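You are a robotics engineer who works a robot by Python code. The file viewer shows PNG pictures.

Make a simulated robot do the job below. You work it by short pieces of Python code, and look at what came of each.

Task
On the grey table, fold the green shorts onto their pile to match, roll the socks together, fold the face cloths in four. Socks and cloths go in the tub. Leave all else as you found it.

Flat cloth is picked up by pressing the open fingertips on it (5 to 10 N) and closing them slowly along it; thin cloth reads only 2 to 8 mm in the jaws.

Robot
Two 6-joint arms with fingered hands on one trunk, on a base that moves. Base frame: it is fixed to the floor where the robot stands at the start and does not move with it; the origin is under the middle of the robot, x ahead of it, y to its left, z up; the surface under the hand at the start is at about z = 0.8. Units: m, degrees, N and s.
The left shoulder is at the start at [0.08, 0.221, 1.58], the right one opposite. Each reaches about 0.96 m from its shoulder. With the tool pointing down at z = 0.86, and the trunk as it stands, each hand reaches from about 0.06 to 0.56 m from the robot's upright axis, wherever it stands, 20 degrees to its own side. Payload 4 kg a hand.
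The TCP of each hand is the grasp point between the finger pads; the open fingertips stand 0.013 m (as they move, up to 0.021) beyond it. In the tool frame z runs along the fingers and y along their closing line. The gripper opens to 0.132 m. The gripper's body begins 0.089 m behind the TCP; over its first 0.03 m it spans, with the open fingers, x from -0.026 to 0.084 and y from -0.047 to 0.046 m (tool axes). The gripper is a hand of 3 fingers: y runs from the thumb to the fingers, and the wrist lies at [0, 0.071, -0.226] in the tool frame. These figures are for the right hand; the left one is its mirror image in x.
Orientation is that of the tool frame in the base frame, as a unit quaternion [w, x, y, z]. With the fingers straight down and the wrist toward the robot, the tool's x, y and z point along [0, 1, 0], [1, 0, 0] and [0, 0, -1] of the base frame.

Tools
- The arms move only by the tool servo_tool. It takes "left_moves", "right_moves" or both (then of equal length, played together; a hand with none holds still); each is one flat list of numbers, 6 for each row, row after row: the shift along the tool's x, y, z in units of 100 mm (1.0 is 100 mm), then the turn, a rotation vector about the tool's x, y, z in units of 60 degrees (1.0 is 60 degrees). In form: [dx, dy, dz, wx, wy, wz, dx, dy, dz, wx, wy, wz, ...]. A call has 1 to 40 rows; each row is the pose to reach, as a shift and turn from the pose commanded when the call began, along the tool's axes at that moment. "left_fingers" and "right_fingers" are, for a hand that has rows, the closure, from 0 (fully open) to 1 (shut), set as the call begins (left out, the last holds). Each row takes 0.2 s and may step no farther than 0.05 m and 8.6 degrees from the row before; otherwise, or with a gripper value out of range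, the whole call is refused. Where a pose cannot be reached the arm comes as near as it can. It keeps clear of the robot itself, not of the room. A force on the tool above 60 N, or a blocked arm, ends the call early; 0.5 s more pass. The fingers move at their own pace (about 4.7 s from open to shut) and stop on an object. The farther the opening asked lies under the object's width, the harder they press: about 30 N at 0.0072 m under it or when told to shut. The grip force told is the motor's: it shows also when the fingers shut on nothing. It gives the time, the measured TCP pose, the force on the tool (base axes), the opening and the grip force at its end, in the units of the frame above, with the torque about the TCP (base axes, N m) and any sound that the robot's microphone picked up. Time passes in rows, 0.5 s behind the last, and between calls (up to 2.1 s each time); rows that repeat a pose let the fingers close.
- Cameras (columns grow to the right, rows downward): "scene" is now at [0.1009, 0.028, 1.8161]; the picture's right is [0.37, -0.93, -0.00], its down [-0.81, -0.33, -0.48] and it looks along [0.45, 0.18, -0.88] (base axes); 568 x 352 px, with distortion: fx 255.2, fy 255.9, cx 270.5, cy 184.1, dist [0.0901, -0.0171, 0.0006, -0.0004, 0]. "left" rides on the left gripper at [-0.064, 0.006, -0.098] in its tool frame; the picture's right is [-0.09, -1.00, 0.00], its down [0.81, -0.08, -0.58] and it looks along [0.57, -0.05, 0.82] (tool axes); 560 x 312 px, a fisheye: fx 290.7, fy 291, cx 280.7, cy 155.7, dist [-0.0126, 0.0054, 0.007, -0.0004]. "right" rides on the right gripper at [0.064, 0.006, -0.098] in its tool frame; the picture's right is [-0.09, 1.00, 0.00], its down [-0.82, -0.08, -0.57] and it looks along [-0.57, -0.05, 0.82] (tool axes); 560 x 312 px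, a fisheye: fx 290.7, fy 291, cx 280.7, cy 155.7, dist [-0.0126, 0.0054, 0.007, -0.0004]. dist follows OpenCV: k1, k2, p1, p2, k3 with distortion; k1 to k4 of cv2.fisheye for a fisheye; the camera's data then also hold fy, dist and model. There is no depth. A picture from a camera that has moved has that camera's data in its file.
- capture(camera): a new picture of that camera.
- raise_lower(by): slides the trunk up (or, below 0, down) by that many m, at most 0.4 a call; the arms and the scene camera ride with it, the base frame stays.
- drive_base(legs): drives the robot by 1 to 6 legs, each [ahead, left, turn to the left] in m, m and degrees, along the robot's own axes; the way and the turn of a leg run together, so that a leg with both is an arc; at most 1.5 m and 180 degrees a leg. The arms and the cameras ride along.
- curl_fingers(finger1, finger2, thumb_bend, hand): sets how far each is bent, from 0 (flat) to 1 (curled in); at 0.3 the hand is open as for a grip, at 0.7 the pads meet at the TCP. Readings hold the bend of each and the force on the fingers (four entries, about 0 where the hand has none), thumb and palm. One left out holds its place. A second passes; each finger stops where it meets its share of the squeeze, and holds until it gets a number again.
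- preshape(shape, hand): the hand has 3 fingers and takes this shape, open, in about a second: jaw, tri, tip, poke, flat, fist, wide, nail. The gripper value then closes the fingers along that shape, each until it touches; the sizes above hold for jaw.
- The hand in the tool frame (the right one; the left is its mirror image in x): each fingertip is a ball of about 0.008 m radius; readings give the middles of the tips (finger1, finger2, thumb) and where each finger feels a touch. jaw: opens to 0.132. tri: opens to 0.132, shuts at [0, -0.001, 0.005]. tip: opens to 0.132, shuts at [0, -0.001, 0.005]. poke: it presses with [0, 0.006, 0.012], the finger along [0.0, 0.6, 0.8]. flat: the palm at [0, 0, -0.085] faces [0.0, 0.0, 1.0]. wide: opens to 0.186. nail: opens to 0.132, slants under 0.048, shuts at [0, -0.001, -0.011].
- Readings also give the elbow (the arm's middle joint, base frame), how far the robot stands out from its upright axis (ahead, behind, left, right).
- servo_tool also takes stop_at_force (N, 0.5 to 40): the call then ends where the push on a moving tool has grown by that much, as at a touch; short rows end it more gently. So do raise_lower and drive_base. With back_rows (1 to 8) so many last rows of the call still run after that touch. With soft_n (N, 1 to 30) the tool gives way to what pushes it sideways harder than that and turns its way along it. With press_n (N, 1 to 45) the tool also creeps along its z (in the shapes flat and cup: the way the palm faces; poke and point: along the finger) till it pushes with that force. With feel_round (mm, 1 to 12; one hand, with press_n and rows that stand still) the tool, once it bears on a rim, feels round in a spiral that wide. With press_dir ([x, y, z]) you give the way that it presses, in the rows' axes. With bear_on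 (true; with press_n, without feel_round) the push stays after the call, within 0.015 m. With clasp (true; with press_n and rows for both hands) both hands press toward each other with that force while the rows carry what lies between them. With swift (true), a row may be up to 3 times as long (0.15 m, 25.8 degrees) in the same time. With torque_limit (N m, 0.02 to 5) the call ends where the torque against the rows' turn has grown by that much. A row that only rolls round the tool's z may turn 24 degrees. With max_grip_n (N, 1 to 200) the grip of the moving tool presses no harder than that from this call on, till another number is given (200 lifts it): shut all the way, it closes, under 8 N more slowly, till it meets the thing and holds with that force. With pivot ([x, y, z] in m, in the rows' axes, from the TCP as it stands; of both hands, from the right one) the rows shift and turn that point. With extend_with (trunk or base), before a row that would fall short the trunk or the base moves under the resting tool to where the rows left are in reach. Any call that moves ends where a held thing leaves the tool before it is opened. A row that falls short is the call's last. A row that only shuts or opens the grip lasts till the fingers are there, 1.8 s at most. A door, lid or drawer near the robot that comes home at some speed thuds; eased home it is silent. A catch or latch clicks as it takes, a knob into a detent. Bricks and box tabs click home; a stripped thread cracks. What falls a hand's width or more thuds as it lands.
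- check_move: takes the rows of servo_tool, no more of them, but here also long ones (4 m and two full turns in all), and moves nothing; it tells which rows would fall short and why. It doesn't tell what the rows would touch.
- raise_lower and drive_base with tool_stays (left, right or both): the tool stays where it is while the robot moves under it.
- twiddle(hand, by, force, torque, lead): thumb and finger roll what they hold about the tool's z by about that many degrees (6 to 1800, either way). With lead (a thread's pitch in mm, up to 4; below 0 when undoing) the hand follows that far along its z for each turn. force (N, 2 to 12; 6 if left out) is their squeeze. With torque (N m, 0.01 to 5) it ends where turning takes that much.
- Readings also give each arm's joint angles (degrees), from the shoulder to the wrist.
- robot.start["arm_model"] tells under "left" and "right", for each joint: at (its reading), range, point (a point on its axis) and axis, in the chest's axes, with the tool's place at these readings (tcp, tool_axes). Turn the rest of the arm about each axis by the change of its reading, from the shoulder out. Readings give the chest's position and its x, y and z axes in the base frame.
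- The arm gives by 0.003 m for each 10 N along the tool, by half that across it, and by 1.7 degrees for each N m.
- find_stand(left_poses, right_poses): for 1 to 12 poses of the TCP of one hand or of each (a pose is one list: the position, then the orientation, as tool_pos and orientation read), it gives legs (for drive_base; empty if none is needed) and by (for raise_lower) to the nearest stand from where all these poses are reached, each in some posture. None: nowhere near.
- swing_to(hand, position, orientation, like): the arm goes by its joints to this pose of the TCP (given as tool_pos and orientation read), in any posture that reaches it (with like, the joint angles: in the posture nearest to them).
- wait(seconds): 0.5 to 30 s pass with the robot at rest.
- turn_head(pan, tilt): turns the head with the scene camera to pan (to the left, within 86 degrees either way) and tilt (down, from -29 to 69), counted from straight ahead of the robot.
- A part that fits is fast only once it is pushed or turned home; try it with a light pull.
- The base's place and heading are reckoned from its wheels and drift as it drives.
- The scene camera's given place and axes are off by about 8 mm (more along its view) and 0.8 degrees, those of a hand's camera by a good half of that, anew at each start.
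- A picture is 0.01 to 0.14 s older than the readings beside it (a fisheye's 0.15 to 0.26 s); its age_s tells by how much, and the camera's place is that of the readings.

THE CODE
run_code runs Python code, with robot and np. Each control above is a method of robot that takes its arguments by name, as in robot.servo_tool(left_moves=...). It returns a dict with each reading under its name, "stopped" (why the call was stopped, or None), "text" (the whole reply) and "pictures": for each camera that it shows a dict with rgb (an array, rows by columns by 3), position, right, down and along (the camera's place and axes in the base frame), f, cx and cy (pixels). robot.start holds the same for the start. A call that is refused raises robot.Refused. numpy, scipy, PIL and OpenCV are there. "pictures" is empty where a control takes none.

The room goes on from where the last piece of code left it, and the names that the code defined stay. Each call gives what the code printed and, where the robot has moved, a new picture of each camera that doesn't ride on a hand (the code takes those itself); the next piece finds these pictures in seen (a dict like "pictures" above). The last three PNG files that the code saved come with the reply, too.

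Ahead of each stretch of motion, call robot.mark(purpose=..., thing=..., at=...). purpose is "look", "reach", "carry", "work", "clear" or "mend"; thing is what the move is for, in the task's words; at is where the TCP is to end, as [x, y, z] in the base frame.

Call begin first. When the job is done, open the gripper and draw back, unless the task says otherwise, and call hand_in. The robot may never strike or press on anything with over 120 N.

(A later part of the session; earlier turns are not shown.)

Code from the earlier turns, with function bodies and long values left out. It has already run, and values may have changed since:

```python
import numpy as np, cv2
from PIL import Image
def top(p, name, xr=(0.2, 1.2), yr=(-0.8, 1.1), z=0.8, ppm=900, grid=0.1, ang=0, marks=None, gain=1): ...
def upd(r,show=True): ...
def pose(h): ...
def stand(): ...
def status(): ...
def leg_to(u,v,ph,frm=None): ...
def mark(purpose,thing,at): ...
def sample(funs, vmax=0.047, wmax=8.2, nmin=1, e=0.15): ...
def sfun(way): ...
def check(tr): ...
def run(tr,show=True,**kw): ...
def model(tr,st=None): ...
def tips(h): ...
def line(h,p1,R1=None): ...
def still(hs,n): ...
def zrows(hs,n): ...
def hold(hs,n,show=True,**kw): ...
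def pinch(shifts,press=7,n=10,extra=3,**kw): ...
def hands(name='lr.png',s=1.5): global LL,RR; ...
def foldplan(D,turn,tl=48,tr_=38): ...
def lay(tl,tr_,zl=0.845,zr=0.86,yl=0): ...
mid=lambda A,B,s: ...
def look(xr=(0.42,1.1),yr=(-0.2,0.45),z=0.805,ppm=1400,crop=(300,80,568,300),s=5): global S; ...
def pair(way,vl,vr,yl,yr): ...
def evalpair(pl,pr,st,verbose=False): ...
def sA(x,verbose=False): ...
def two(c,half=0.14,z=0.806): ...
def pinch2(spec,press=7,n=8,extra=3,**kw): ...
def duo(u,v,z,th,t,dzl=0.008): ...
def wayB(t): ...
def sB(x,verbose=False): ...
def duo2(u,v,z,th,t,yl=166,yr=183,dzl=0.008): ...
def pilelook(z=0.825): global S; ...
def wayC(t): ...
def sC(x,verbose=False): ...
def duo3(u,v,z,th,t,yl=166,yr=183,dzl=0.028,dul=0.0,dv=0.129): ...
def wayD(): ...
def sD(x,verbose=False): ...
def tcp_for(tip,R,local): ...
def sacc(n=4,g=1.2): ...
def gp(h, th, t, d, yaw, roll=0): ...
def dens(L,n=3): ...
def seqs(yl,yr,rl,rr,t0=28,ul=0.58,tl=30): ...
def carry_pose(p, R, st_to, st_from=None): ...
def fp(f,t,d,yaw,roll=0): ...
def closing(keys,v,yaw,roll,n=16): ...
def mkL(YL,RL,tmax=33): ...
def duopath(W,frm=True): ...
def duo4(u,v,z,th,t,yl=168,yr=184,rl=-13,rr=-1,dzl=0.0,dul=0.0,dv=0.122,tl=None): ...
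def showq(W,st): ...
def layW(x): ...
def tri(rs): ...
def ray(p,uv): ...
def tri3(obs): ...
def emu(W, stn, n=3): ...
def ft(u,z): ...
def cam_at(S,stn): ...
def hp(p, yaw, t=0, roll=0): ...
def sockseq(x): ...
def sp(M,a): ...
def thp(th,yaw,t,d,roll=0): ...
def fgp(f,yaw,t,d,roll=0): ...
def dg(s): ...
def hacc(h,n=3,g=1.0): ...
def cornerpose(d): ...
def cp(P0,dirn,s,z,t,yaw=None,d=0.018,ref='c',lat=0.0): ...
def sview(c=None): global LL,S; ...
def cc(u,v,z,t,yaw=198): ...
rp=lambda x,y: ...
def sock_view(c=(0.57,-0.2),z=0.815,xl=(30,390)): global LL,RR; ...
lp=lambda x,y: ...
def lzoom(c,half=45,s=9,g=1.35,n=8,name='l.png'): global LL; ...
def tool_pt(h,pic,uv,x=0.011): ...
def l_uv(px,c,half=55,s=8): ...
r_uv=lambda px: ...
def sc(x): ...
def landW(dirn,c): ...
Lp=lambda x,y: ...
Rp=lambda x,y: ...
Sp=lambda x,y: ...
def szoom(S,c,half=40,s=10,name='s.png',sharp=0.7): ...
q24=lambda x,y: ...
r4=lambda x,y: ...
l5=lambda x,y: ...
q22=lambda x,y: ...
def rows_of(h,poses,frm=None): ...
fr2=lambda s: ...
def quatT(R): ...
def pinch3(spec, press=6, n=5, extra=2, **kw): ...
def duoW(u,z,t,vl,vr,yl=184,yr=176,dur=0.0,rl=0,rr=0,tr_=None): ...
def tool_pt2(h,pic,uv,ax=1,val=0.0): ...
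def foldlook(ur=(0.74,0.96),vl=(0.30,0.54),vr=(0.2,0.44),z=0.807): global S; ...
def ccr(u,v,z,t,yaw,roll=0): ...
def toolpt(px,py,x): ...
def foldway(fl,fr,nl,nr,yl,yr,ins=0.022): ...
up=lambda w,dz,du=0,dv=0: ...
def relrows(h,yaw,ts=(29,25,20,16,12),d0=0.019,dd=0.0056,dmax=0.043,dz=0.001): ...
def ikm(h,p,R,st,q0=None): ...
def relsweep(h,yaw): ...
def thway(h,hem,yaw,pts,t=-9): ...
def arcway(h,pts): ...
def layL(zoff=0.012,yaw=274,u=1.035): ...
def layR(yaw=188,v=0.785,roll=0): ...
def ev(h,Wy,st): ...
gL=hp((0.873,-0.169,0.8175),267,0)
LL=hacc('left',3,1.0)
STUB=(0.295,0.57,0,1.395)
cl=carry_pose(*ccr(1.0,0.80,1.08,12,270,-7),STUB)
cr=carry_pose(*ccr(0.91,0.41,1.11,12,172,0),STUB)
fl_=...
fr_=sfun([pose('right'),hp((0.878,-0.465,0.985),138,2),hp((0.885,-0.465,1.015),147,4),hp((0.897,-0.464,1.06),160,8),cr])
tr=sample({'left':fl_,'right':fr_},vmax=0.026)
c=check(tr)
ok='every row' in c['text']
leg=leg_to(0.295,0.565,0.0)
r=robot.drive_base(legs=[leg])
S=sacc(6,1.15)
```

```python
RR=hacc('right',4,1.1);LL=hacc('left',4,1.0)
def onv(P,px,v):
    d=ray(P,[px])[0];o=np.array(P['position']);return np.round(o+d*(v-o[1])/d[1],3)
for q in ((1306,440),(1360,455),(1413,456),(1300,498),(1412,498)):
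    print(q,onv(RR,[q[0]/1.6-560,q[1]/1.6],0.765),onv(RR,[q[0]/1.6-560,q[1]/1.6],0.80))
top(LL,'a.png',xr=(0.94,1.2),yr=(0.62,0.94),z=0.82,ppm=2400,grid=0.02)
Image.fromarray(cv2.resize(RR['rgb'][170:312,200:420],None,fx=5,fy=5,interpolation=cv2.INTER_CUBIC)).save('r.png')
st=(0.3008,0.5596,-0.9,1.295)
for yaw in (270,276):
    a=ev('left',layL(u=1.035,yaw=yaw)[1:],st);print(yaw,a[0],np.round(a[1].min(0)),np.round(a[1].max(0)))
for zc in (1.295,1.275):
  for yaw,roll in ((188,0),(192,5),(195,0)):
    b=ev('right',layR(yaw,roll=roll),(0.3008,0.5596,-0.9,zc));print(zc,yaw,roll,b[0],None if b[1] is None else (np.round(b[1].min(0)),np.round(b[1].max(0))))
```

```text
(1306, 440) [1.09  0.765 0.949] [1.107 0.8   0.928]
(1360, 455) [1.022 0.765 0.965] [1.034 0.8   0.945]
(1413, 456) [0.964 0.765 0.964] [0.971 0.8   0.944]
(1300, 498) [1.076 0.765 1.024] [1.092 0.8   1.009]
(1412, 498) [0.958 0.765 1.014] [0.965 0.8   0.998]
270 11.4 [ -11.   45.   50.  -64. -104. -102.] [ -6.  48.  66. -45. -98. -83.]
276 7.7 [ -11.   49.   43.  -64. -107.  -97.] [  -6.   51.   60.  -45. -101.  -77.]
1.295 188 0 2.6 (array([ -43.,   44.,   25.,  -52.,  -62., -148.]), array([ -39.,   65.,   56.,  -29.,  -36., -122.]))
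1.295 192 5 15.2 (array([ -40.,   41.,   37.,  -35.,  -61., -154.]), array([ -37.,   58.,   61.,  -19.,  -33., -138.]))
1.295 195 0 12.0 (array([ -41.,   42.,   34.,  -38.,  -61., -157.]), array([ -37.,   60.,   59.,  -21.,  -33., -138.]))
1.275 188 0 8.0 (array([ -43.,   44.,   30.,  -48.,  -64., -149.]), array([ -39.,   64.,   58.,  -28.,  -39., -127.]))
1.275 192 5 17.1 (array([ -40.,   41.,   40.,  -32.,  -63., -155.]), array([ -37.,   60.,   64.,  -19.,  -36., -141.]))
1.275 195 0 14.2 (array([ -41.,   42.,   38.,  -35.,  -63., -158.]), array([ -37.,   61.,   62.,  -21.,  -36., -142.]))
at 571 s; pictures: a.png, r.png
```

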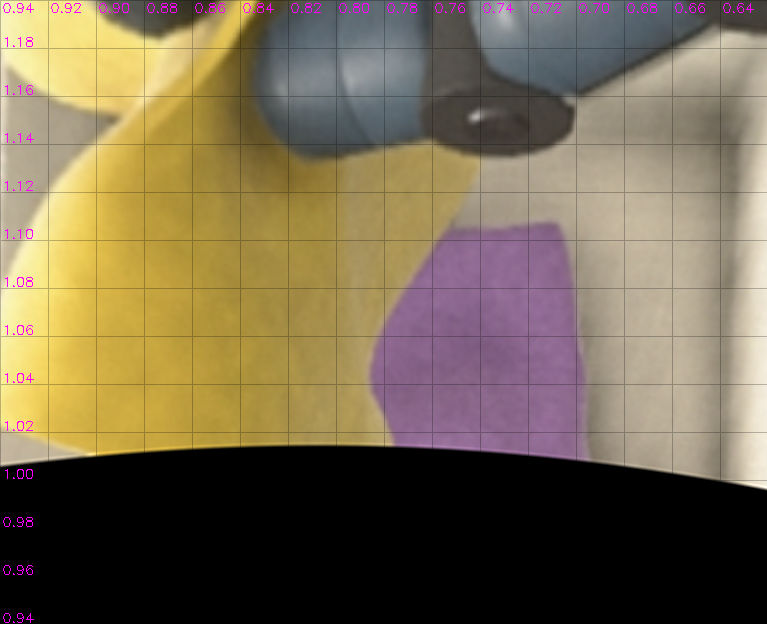

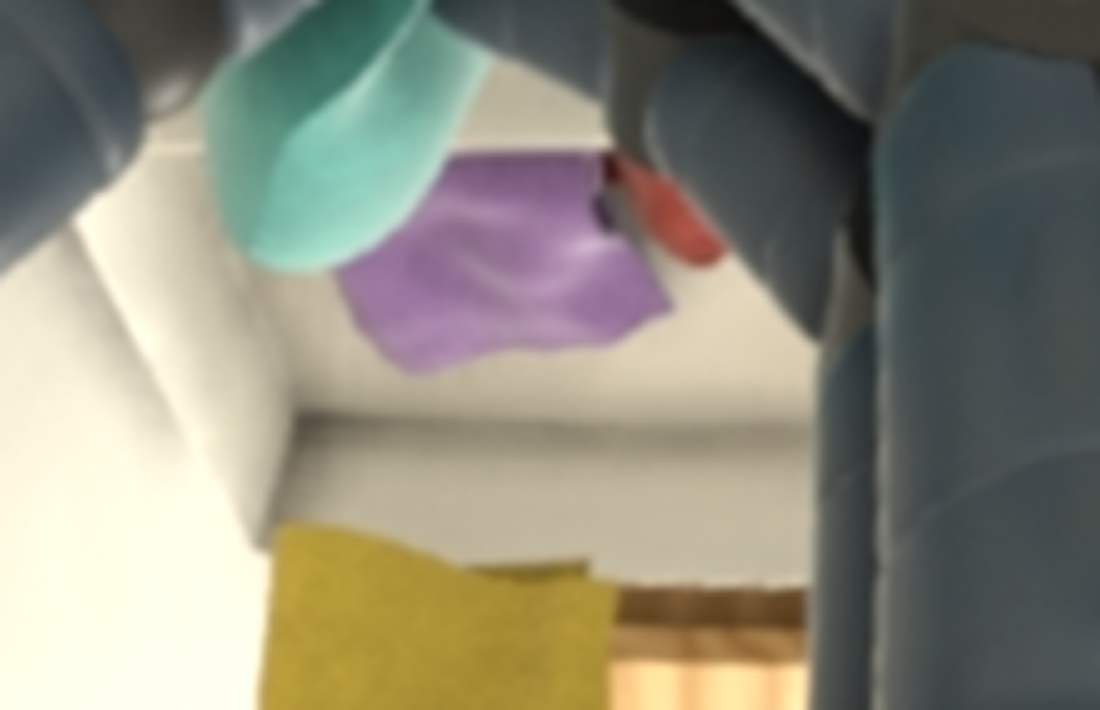

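```python
mark('carry','yellow face cloth',(1.027,0.72,0.86))
r=robot.raise_lower(by=-0.10);upd(r)
w=[pose('left'),ccr(1.018,0.815,0.972,17,271,-6),ccr(1.023,0.843,0.957,22,272,-5),ccr(1.025,0.834,0.936,23,272,-5),ccr(1.026,0.805,0.908,22,272,-5)]
tr=sample({'left':sfun(w)},vmax=0.013);model(tr)
c=check(tr);ok='every row' in c['text'];print(ok)
if ok and r['stopped'] is None:
    r=run(tr)
    S=sacc(8,1.2)
    m=szoom(S,(1.0,0.8,0.86),half=50,s=9,name='s.png')
    hands(s=1.6)
```

```text
t 572.7 stopped None stand [ 0.3008  0.5598 -0.9     1.2951]
left p [1.0108, 0.778, 0.9826] z [ 0.13  0.21 -0.97] yaw -91.1 F [1.8, -1.7, 1.4] w 0.0067 g 14.2 ff [0.1, 0.0, 0.1, 0.0, 0.0, 0.0] q [ -10   44   76  -58 -110 -104]
right p [0.9131, 0.3906, 1.0146] z [ 0.2  -0.03 -0.98] yaw 170.7 F [0.4, 0.0, -0.5] w 0.0046 g 14.7 ff [0.0, 0.0, 0.1, 0.0, 0.1, 0.0] q [ -10   24  119  -14  -93 -169]
left 11 margin 6.6 (array([ -10.,   45.,   53.,  -65., -108., -103.]), array([  -7.,   47.,   72.,  -58., -103.,  -90.])) zmin 0.912
check: every row is in reach
left fingertips at the last pose, as now bent (base frame): [[0.835, 0.983, 0.904], [0.859, 0.988, 0.905], [0.843, 1.002, 0.913]]
True
t 576.0 stopped None stand [ 0.3008  0.5598 -0.9     1.2951]
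left p [1.0257, 0.8036, 0.9116] z [ 0.07  0.38 -0.92] yaw -88.2 F [1.4, -2.1, 0.3] w 0.0066 g 13.0 ff [0.1, 0.0, 0.0, 0.1, 0.0, 0.0] q [ -11   45   57  -64 -104  -92]
right p [0.9133, 0.3906, 1.0138] z [ 0.2  -0.03 -0.98] yaw 170.7 F [0.3, 0.1, -0.6] w 0.0046 g 14.3 ff [0.1, 0.0, 0.0, 0.0, 0.1, 0.1] q [ -10   24  119  -14  -93 -169]
11 rows; ["left joints allow a turn about the tool's z of: [80.0, -20.0]"]
at 576 s; pictures: scene, s.png, lr.png
```

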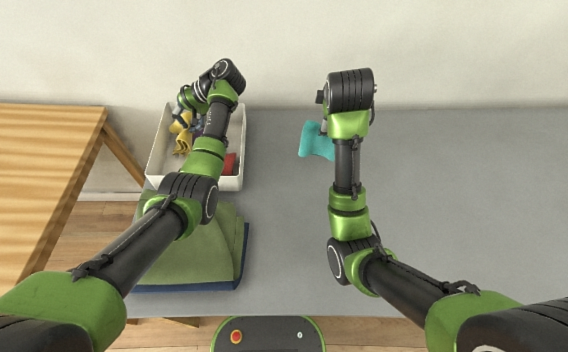

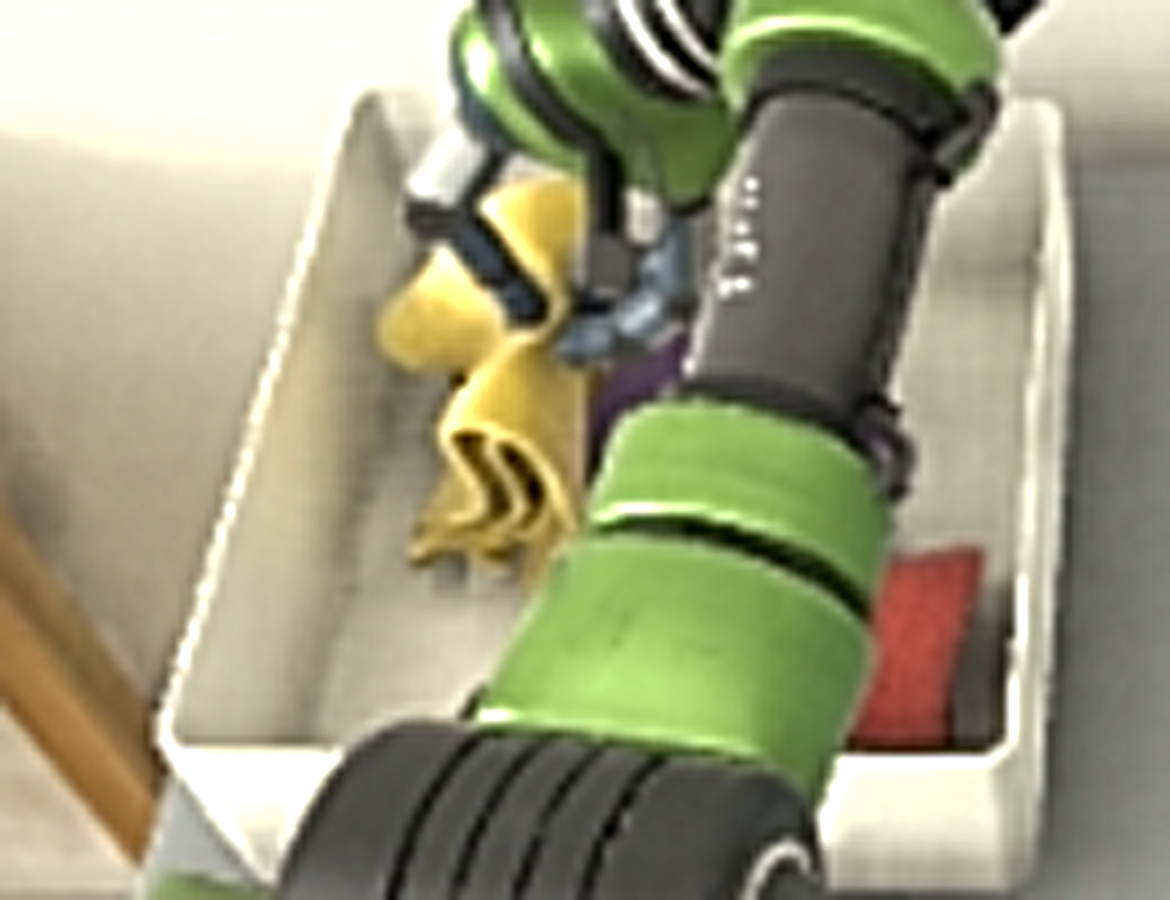

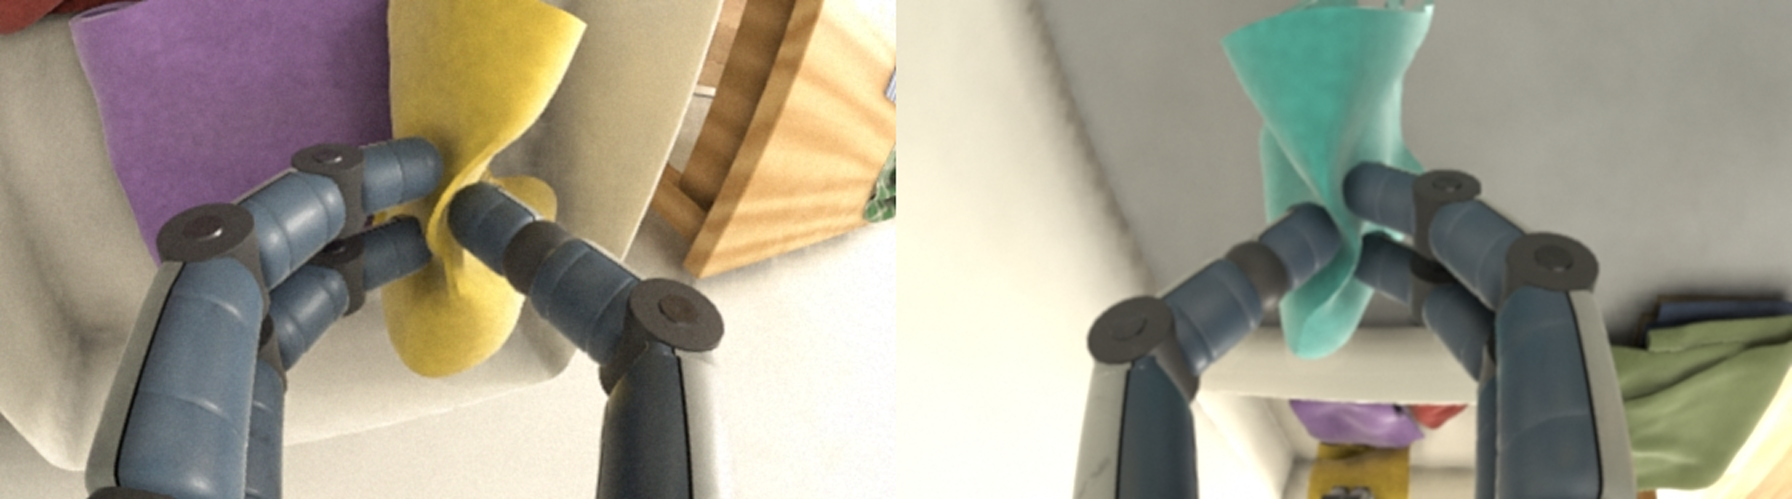

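```python
status()
S=sacc(12,1.25)
m=szoom(S,(0.99,0.83,0.85),half=22,s=20,name='s.png')
RR=hacc('right',6,1.2)
Image.fromarray(cv2.resize(RR['rgb'][235:312,215:385],None,fx=7,fy=7,interpolation=cv2.INTER_CUBIC)).save('r.png')
```

```text
t 576.0 stopped None stand [ 0.3008  0.5598 -0.9     1.2951]
left p [1.0257, 0.8036, 0.9116] z [ 0.07  0.38 -0.92] yaw -88.2 F [1.4, -2.1, 0.3] w 0.0066 g 13.0 ff [0.1, 0.0, 0.0, 0.1, 0.0, 0.0] q [ -11   45   57  -64 -104  -92]
right p [0.9133, 0.3906, 1.0138] z [ 0.2  -0.03 -0.98] yaw 170.7 F [0.3, 0.1, -0.6] w 0.0046 g 14.3 ff [0.1, 0.0, 0.0, 0.0, 0.1, 0.1] q [ -10   24  119  -14  -93 -169]
at 576 s; pictures: s.png, r.png
```

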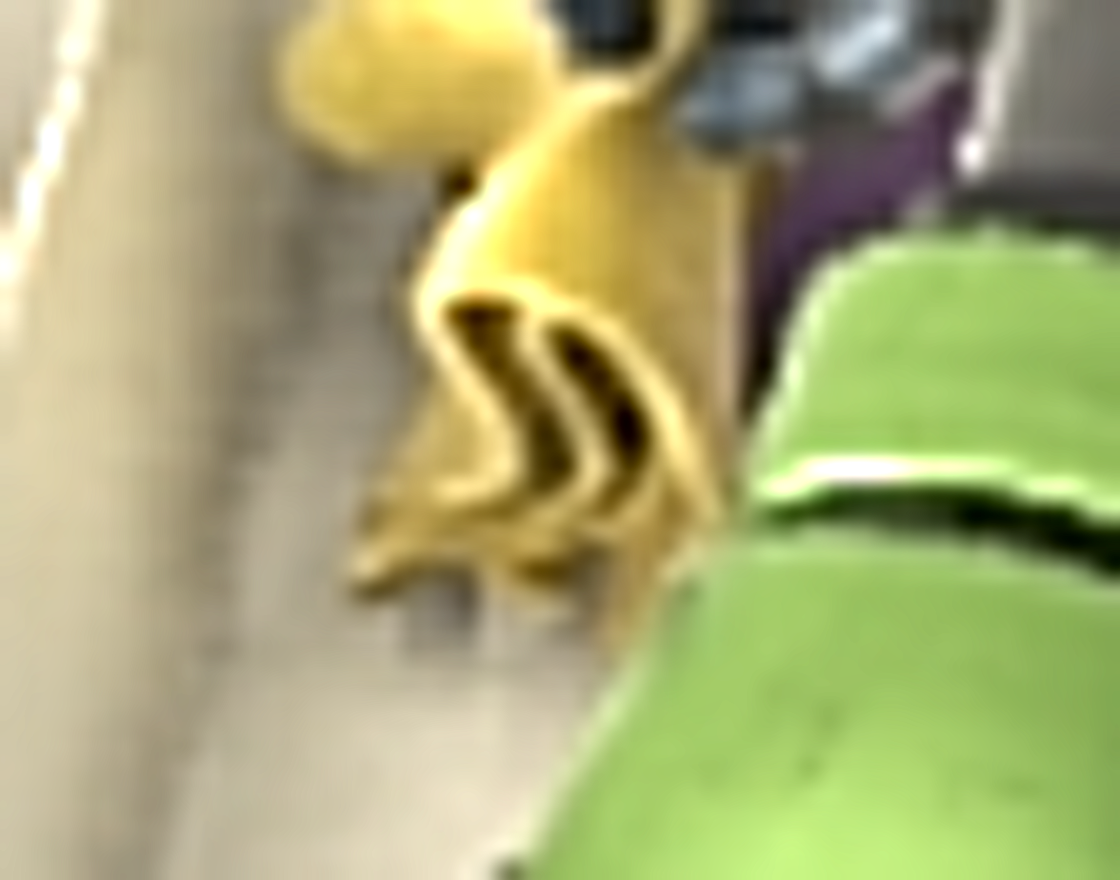

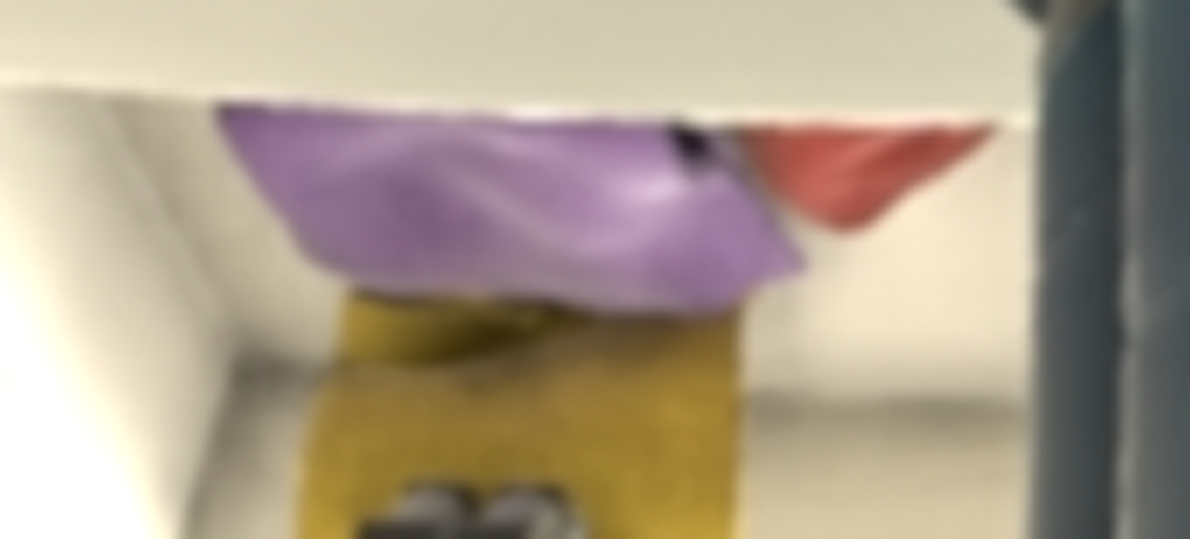

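```python
for nm,q in (('crease',(450,357)),('tip',(450,295)),('far tip',(350,290)),('far crease',(335,362)),('mid',(600,315)),('near',(742,305)),('near up',(745,400)),('far up',(305,450))):
    px=[215+q[0]/7,235+q[1]/7]
    print(nm,[onv(RR,px,v).tolist() for v in (0.79,0.81,0.83)])
LL=hacc('left',8,1.15)
Image.fromarray(cv2.resize(LL['rgb'][60:250,170:380],None,fx=5,fy=5,interpolation=cv2.INTER_CUBIC)).save('l.png')
for q in ((610,650),(715,520),(545,580),(360,590),(600,520)):
    d=ray(S,m(*q))[0];o=np.array(S['position'])
    print(q,[np.round(o+d*(u-o[0])/d[0],3).tolist() for u in (0.965,0.98,0.995)])
```

```text
crease [[1.05, 0.79, 0.855], [1.057, 0.81, 0.844], [1.065, 0.83, 0.833]]
tip [[1.054, 0.79, 0.835], [1.062, 0.81, 0.823], [1.07, 0.83, 0.811]]
far tip [[1.083, 0.79, 0.836], [1.092, 0.81, 0.824], [1.101, 0.83, 0.812]]
far crease [[1.081, 0.79, 0.859], [1.09, 0.81, 0.848], [1.099, 0.83, 0.837]]
mid [[1.012, 0.79, 0.84], [1.018, 0.81, 0.828], [1.024, 0.83, 0.816]]
near [[0.974, 0.79, 0.835], [0.979, 0.81, 0.823], [0.983, 0.83, 0.812]]
near up [[0.97, 0.79, 0.864], [0.974, 0.81, 0.853], [0.978, 0.83, 0.843]]
far up [[1.083, 0.79, 0.887], [1.092, 0.81, 0.877], [1.101, 0.83, 0.868]]
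(610, 650) [[0.965, 0.827, 0.828], [0.98, 0.835, 0.808], [0.995, 0.842, 0.789]]
(715, 520) [[0.965, 0.801, 0.862], [0.98, 0.808, 0.843], [0.995, 0.814, 0.825]]
(545, 580) [[0.965, 0.833, 0.847], [0.98, 0.84, 0.828], [0.995, 0.847, 0.809]]
(360, 590) [[0.965, 0.863, 0.845], [0.98, 0.871, 0.826], [0.995, 0.88, 0.807]]
(600, 520) [[0.965, 0.82, 0.862], [0.98, 0.827, 0.844], [0.995, 0.834, 0.825]]
at 576 s; pictures: l.png
```

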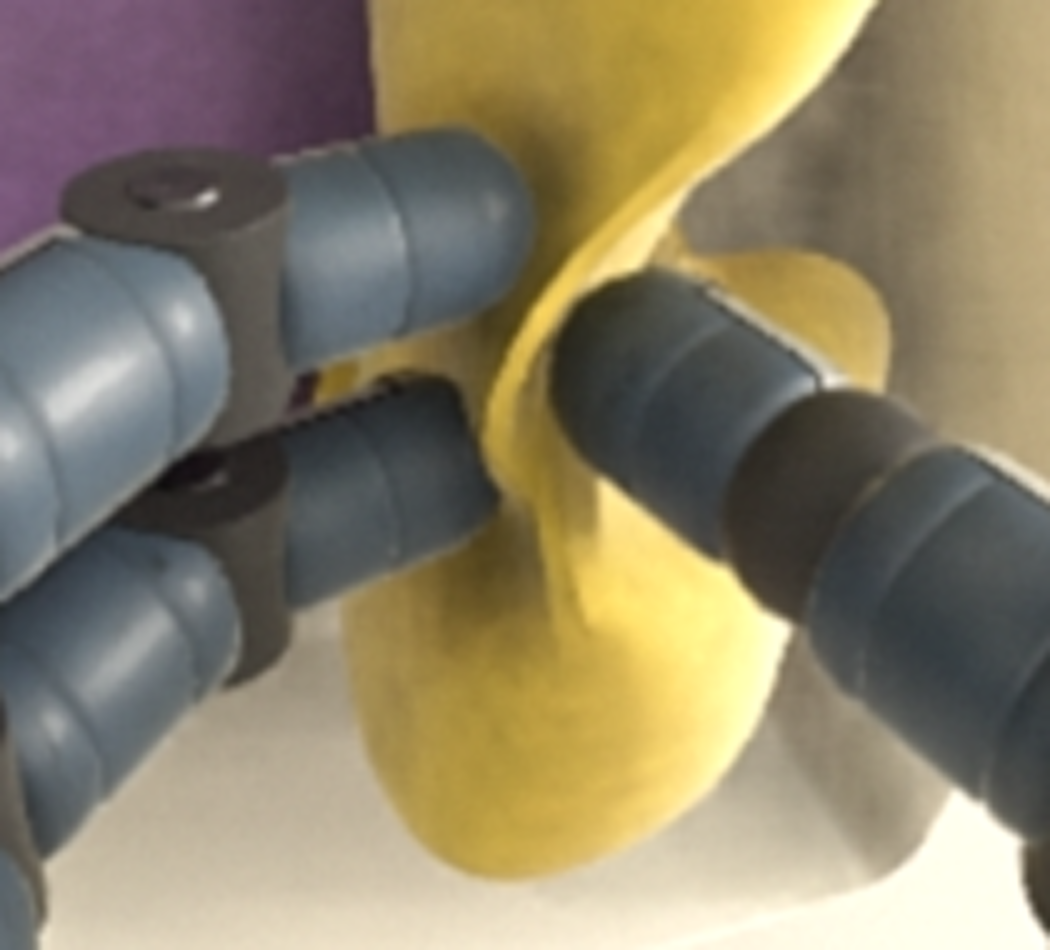

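```python
w=[pose('left'),ccr(1.026,0.812,0.94,29,272,-3),ccr(1.027,0.826,0.966,38,272,-1)]
tr=sample({'left':sfun(w)},vmax=0.016);model(tr)
wl=[w[-1],ccr(1.028,0.812,0.943,38,272,-1),ccr(1.028,0.787,0.918,35,272,-1),ccr(1.028,0.758,0.892,27,272,-2),ccr(1.028,0.733,0.872,16,272,-3),ccr(1.028,0.714,0.860,5,272,-4)]
a=ev('left',wl,stand());print(a[0],None if a[1] is None else (np.round(a[1].min(0)),np.round(a[1].max(0))))
c=check(tr);ok='every row' in c['text'];print(ok)
if ok and a[0]>2:
    mark('mend','yellow face cloth',w[-1][0])
    r=run(tr)
    S=sacc(10,1.25)
    m=szoom(S,(1.0,0.83,0.88),half=32,s=14,name='s.png')
    hands(s=1.6)
```

```text
left 4 margin 9.8 (array([ -12.,   48.,   43.,  -79., -105.,  -93.]), array([ -11.,   53.,   52.,  -67., -104.,  -91.])) zmin 0.926
6.6 (array([ -15.,   50.,   29.,  -79., -105.,  -93.]), array([ -12.,   58.,   47.,  -45., -103.,  -79.]))
check: every row is in reach
left fingertips at the last pose, as now bent (base frame): [[0.831, 1.005, 0.962], [0.855, 1.01, 0.961], [0.84, 1.021, 0.974]]
True
t 577.7 stopped None stand [ 0.3008  0.5598 -0.9     1.2951]
left p [1.0276, 0.8229, 0.9699] z [-0.    0.61 -0.79] yaw -88.0 F [2.8, -1.7, 0.1] w 0.0066 g 14.8 ff [0.0, 0.0, 0.0, 0.0, 0.1, 0.1] q [ -12   51   49  -80 -106  -95]
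right p [0.9133, 0.3906, 1.0138] z [ 0.2  -0.03 -0.98] yaw 170.7 F [0.2, -0.6, -0.3] w 0.0046 g 14.2 ff [0.0, 0.0, 0.1, 0.2, 0.0, 0.1] q [ -10   24  119  -14  -93 -169]
4 rows; ["left joints allow a turn about the tool's z of: [70.0, -10.0]"]
at 580 s; pictures: scene, s.png, lr.png
```

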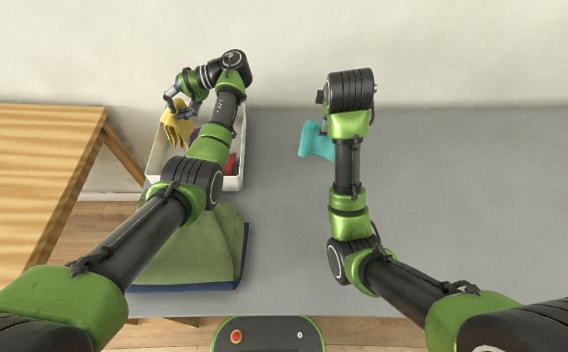

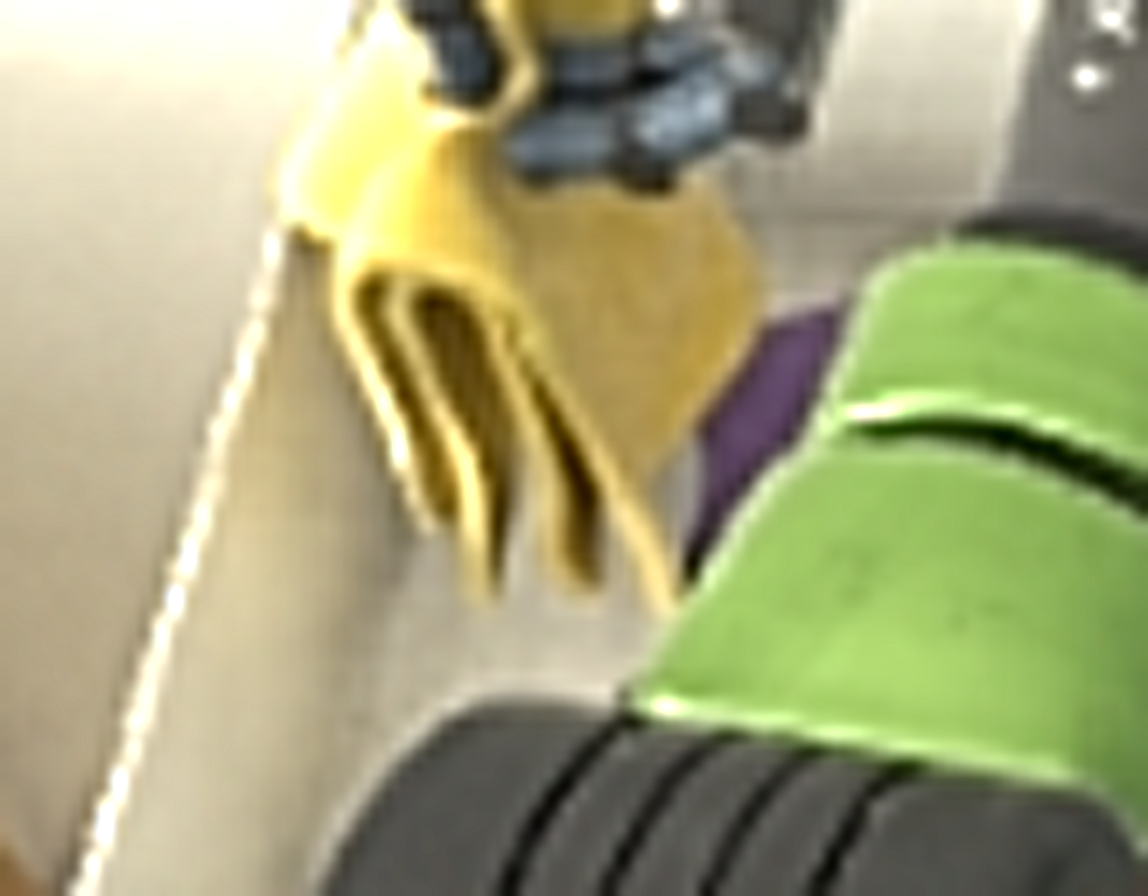

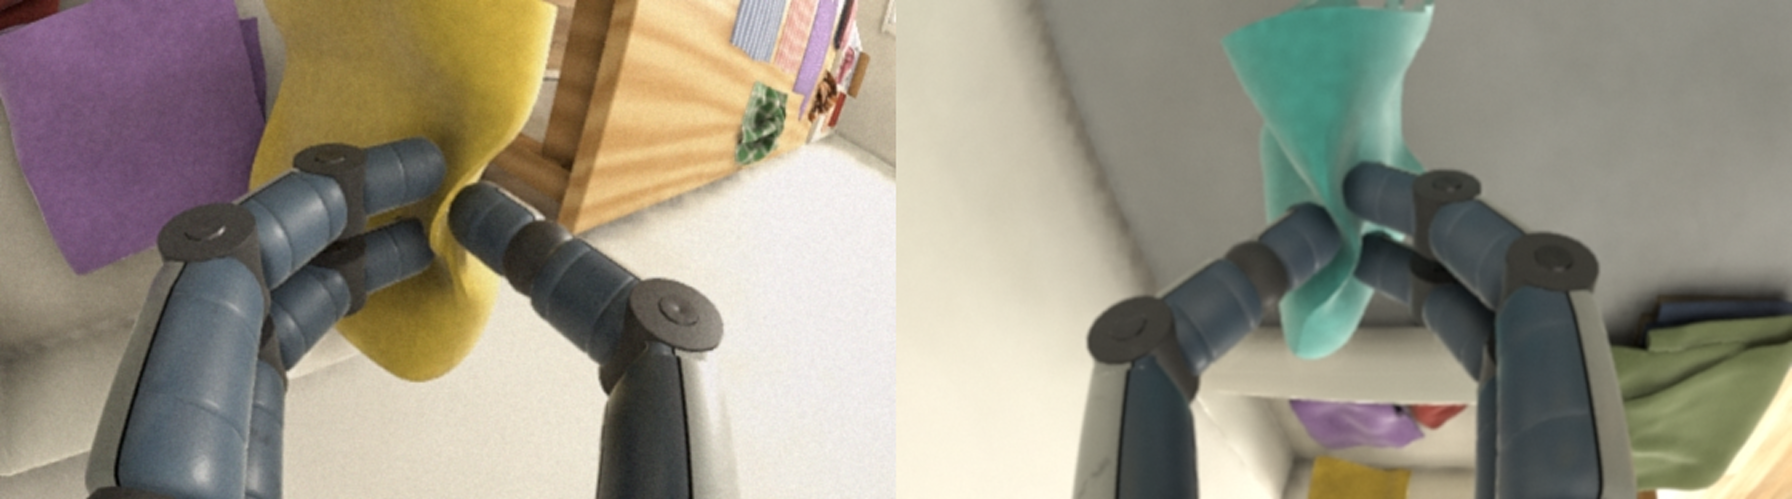

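```python
def tri2(A,a,B,b):
    o1,o2=np.array(A['position']),np.array(B['position']);d1,d2=ray(A,a)[0],ray(B,b)[0]
    s,t=np.linalg.lstsq(np.stack([d1,-d2],1),o2-o1,rcond=None)[0];p1,p2=o1+s*d1,o2+t*d2
    return np.round((p1+p2)/2,3),round(float(np.linalg.norm(p1-p2)),4)
print('far',tri2(S,m(768,285),RR,[[1316/1.6-560,458/1.6]]))
print('near',tri2(S,m(672,618),RR,[[1411/1.6-560,471/1.6]]))
for nm,q in (('L outer',(430,530)),('L inner',(490,598)),('R inner',(585,590)),('R outer',(672,618))):
    d=ray(S,m(*q))[0];o=np.array(S['position'])
    print(nm,[np.round(o+d*(z-o[2])/d[2],3).tolist() for z in (0.845,0.86)])
top(LL,'a.png',xr=(0.94,1.16),yr=(0.64,0.92),z=0.82,ppm=3000,grid=0.02)
```

```text
far (array([1.088, 0.805, 0.849]), 0.0019)
near (array([0.973, 0.812, 0.857]), 0.0003)
L outer [[1.011, 0.878, 0.845], [0.998, 0.871, 0.86]]
L inner [[0.989, 0.86, 0.845], [0.977, 0.854, 0.86]]
R inner [[0.992, 0.838, 0.845], [0.979, 0.832, 0.86]]
R outer [[0.983, 0.817, 0.845], [0.97, 0.811, 0.86]]
at 580 s; pictures: a.png
```

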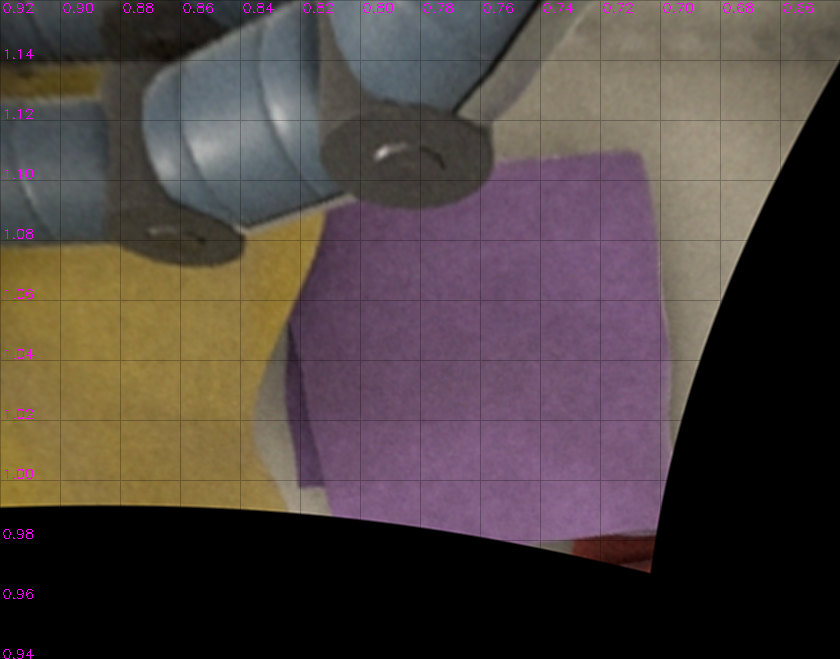

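```python
w=[pose('left'),ccr(1.028,0.842,0.950,37,272,-1),ccr(1.028,0.838,0.937,35,272,-1),ccr(1.028,0.816,0.933,29,272,-1),ccr(1.028,0.791,0.929,22,272,-2),ccr(1.028,0.767,0.914,17,272,-2)]
tr=sample({'left':sfun(w)},vmax=0.011);model(tr)
c=check(tr);ok='every row' in c['text'];print(ok)
if ok:
    mark('carry','yellow face cloth',(1.028,0.714,0.862))
    r=run(tr)
    S=sacc(10,1.25)
    m=szoom(S,(1.0,0.81,0.86),half=32,s=14,name='s.png')
    RR=hacc('right',6,1.2)
    Image.fromarray(cv2.resize(RR['rgb'][235:312,215:385],None,fx=7,fy=7,interpolation=cv2.INTER_CUBIC)).save('r.png')
    LL=hacc('left',4,1.1)
    Image.fromarray(cv2.resize(LL['rgb'],None,fx=2.2,fy=2.2,interpolation=cv2.INTER_CUBIC)).save('l.png')
```

```text
left 11 margin 8.9 (array([ -12.,   52.,   43.,  -79., -106.,  -93.]), array([ -10.,   53.,   49.,  -58., -103.,  -89.])) zmin 0.918
check: every row is in reach
left fingertips at the last pose, as now bent (base frame): [[0.844, 0.947, 0.912], [0.867, 0.952, 0.913], [0.852, 0.966, 0.918]]
True
t 583.2 stopped None stand [ 0.3008  0.5598 -0.9     1.2951]
left p [1.0279, 0.7662, 0.9178] z [ 0.02  0.29 -0.96] yaw -87.8 F [1.9, -0.8, 0.9] w 0.0066 g 13.9 ff [0.0, 0.0, 0.1, 0.0, 0.1, 0.0] q [ -12   50   53  -59 -108  -91]
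right p [0.9133, 0.3905, 1.0138] z [ 0.2  -0.03 -0.98] yaw 170.7 F [0.5, -0.1, -0.4] w 0.0046 g 13.6 ff [0.0, 0.0, 0.0, 0.1, 0.1, 0.0] q [ -10   24  119  -14  -93 -169]
11 rows; ["left joints allow a turn about the tool's z of: [80.0, -10.0]"]
at 584 s; pictures: scene, s.png, r.png, l.png
```

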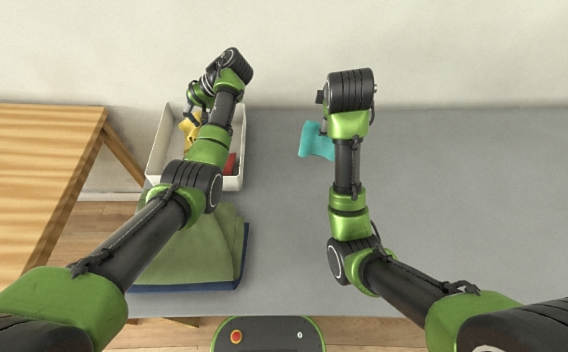

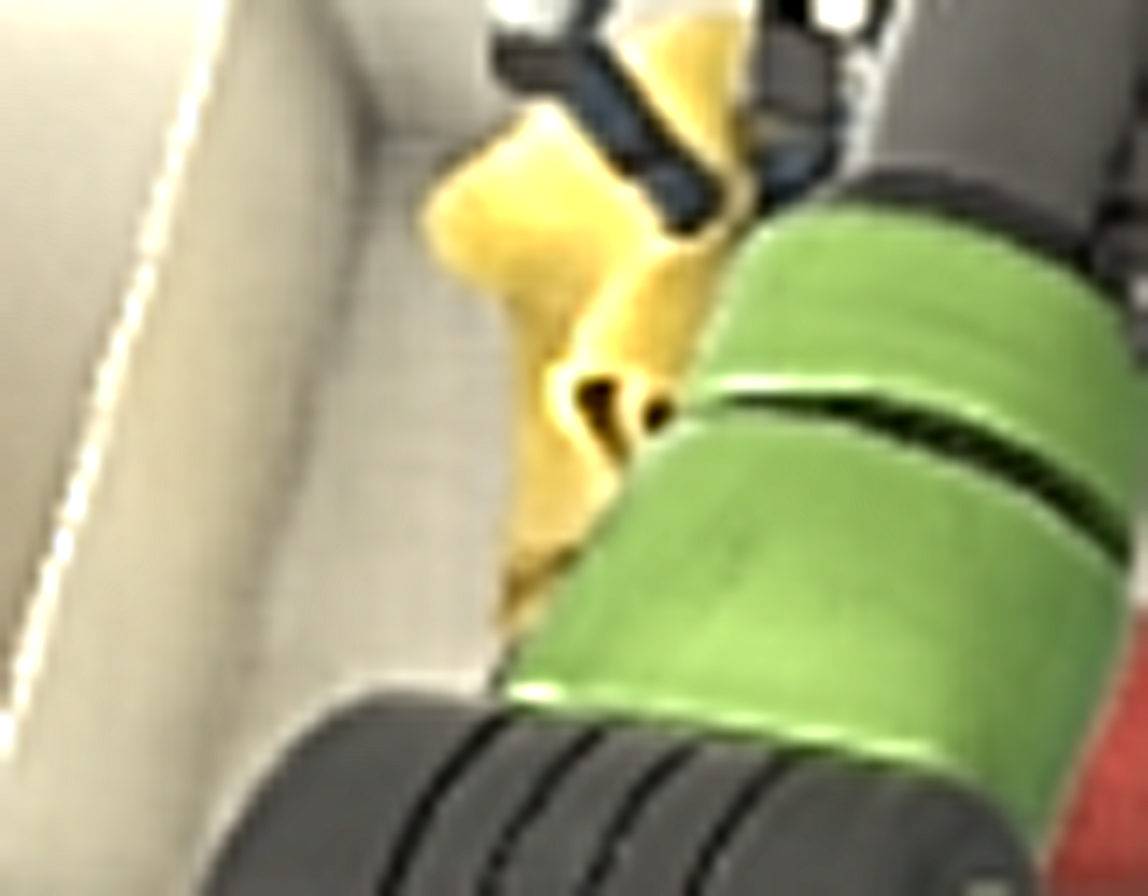

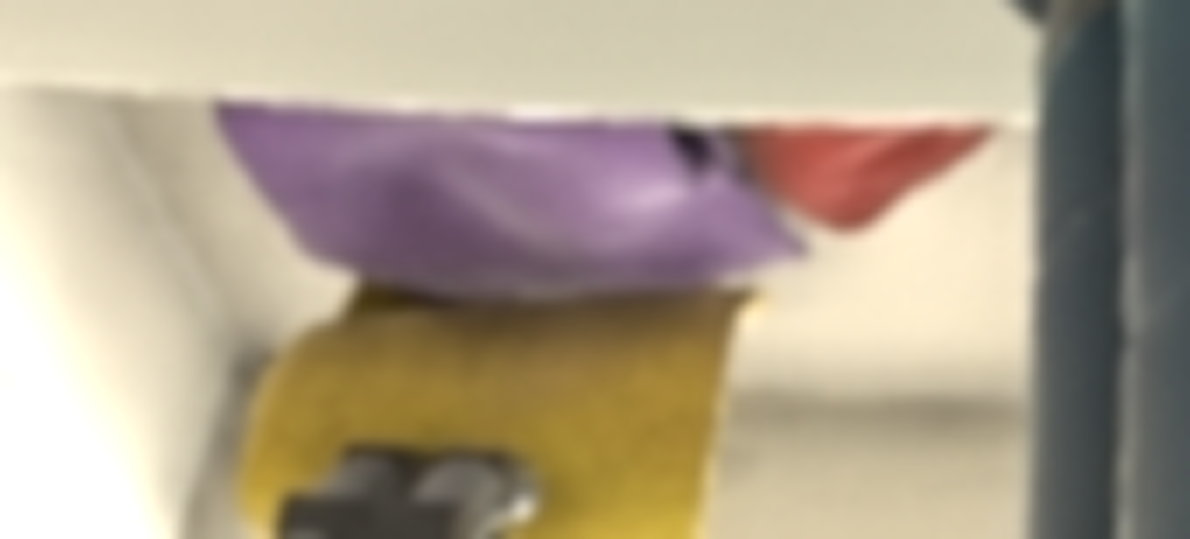

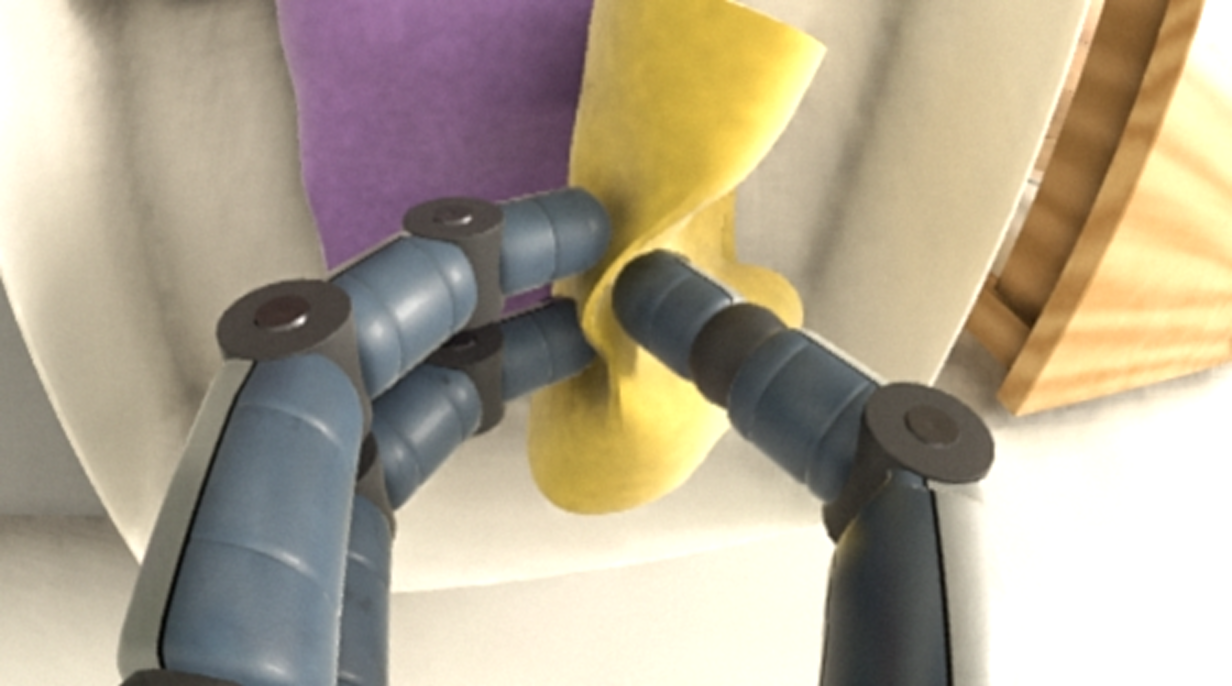

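```python
w=[pose('left'),ccr(1.028,0.745,0.892,12,272,-3),ccr(1.029,0.725,0.870,6,272,-4),ccr(1.030,0.711,0.858,0,272,-5)]
tr=sample({'left':sfun(w)},vmax=0.014);model(tr)
c=check(tr);ok='every row' in c['text'];print(ok)
if ok:
    mark('carry','yellow face cloth',w[-1][0])
    r=run(tr,stop_at_force=6)
    S=sacc(10,1.25)
    m=szoom(S,(1.0,0.78,0.85),half=36,s=12,name='s.png')
    LL=hacc('left',4,1.1)
    Image.fromarray(cv2.resize(LL['rgb'],None,fx=2.2,fy=2.2,interpolation=cv2.INTER_CUBIC)).save('l.png')
```

```text
left 6 margin 9.1 (array([ -12.,   48.,   48.,  -56., -106.,  -88.]), array([ -11.,   51.,   51.,  -41., -102.,  -82.])) zmin 0.862
check: every row is in reach
left fingertips at the last pose, as now bent (base frame): [[0.857, 0.891, 0.858], [0.881, 0.897, 0.86], [0.865, 0.912, 0.861]]
True
t 587.3 stopped None stand [ 0.3008  0.5598 -0.9     1.2951]
left p [1.0294, 0.711, 0.8629] z [ 0.08  0.   -1.  ] yaw -87.7 F [1.4, -0.4, 1.3] w 0.0066 g 14.0 ff [0.0, 0.0, 0.0, 0.0, 0.0, 0.1] q [ -12   46   55  -41 -104  -82]
right p [0.9133, 0.3906, 1.0138] z [ 0.2  -0.03 -0.98] yaw 170.7 F [0.2, 0.0, -0.7] w 0.0046 g 14.3 ff [0.1, 0.1, 0.0, 0.0, 0.0, 0.0] q [ -10   24  119  -14  -93 -169]
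6 rows; ["left joints allow a turn about the tool's z of: [90.0, -30.0]"]
at 587 s; pictures: scene, s.png, l.png
```

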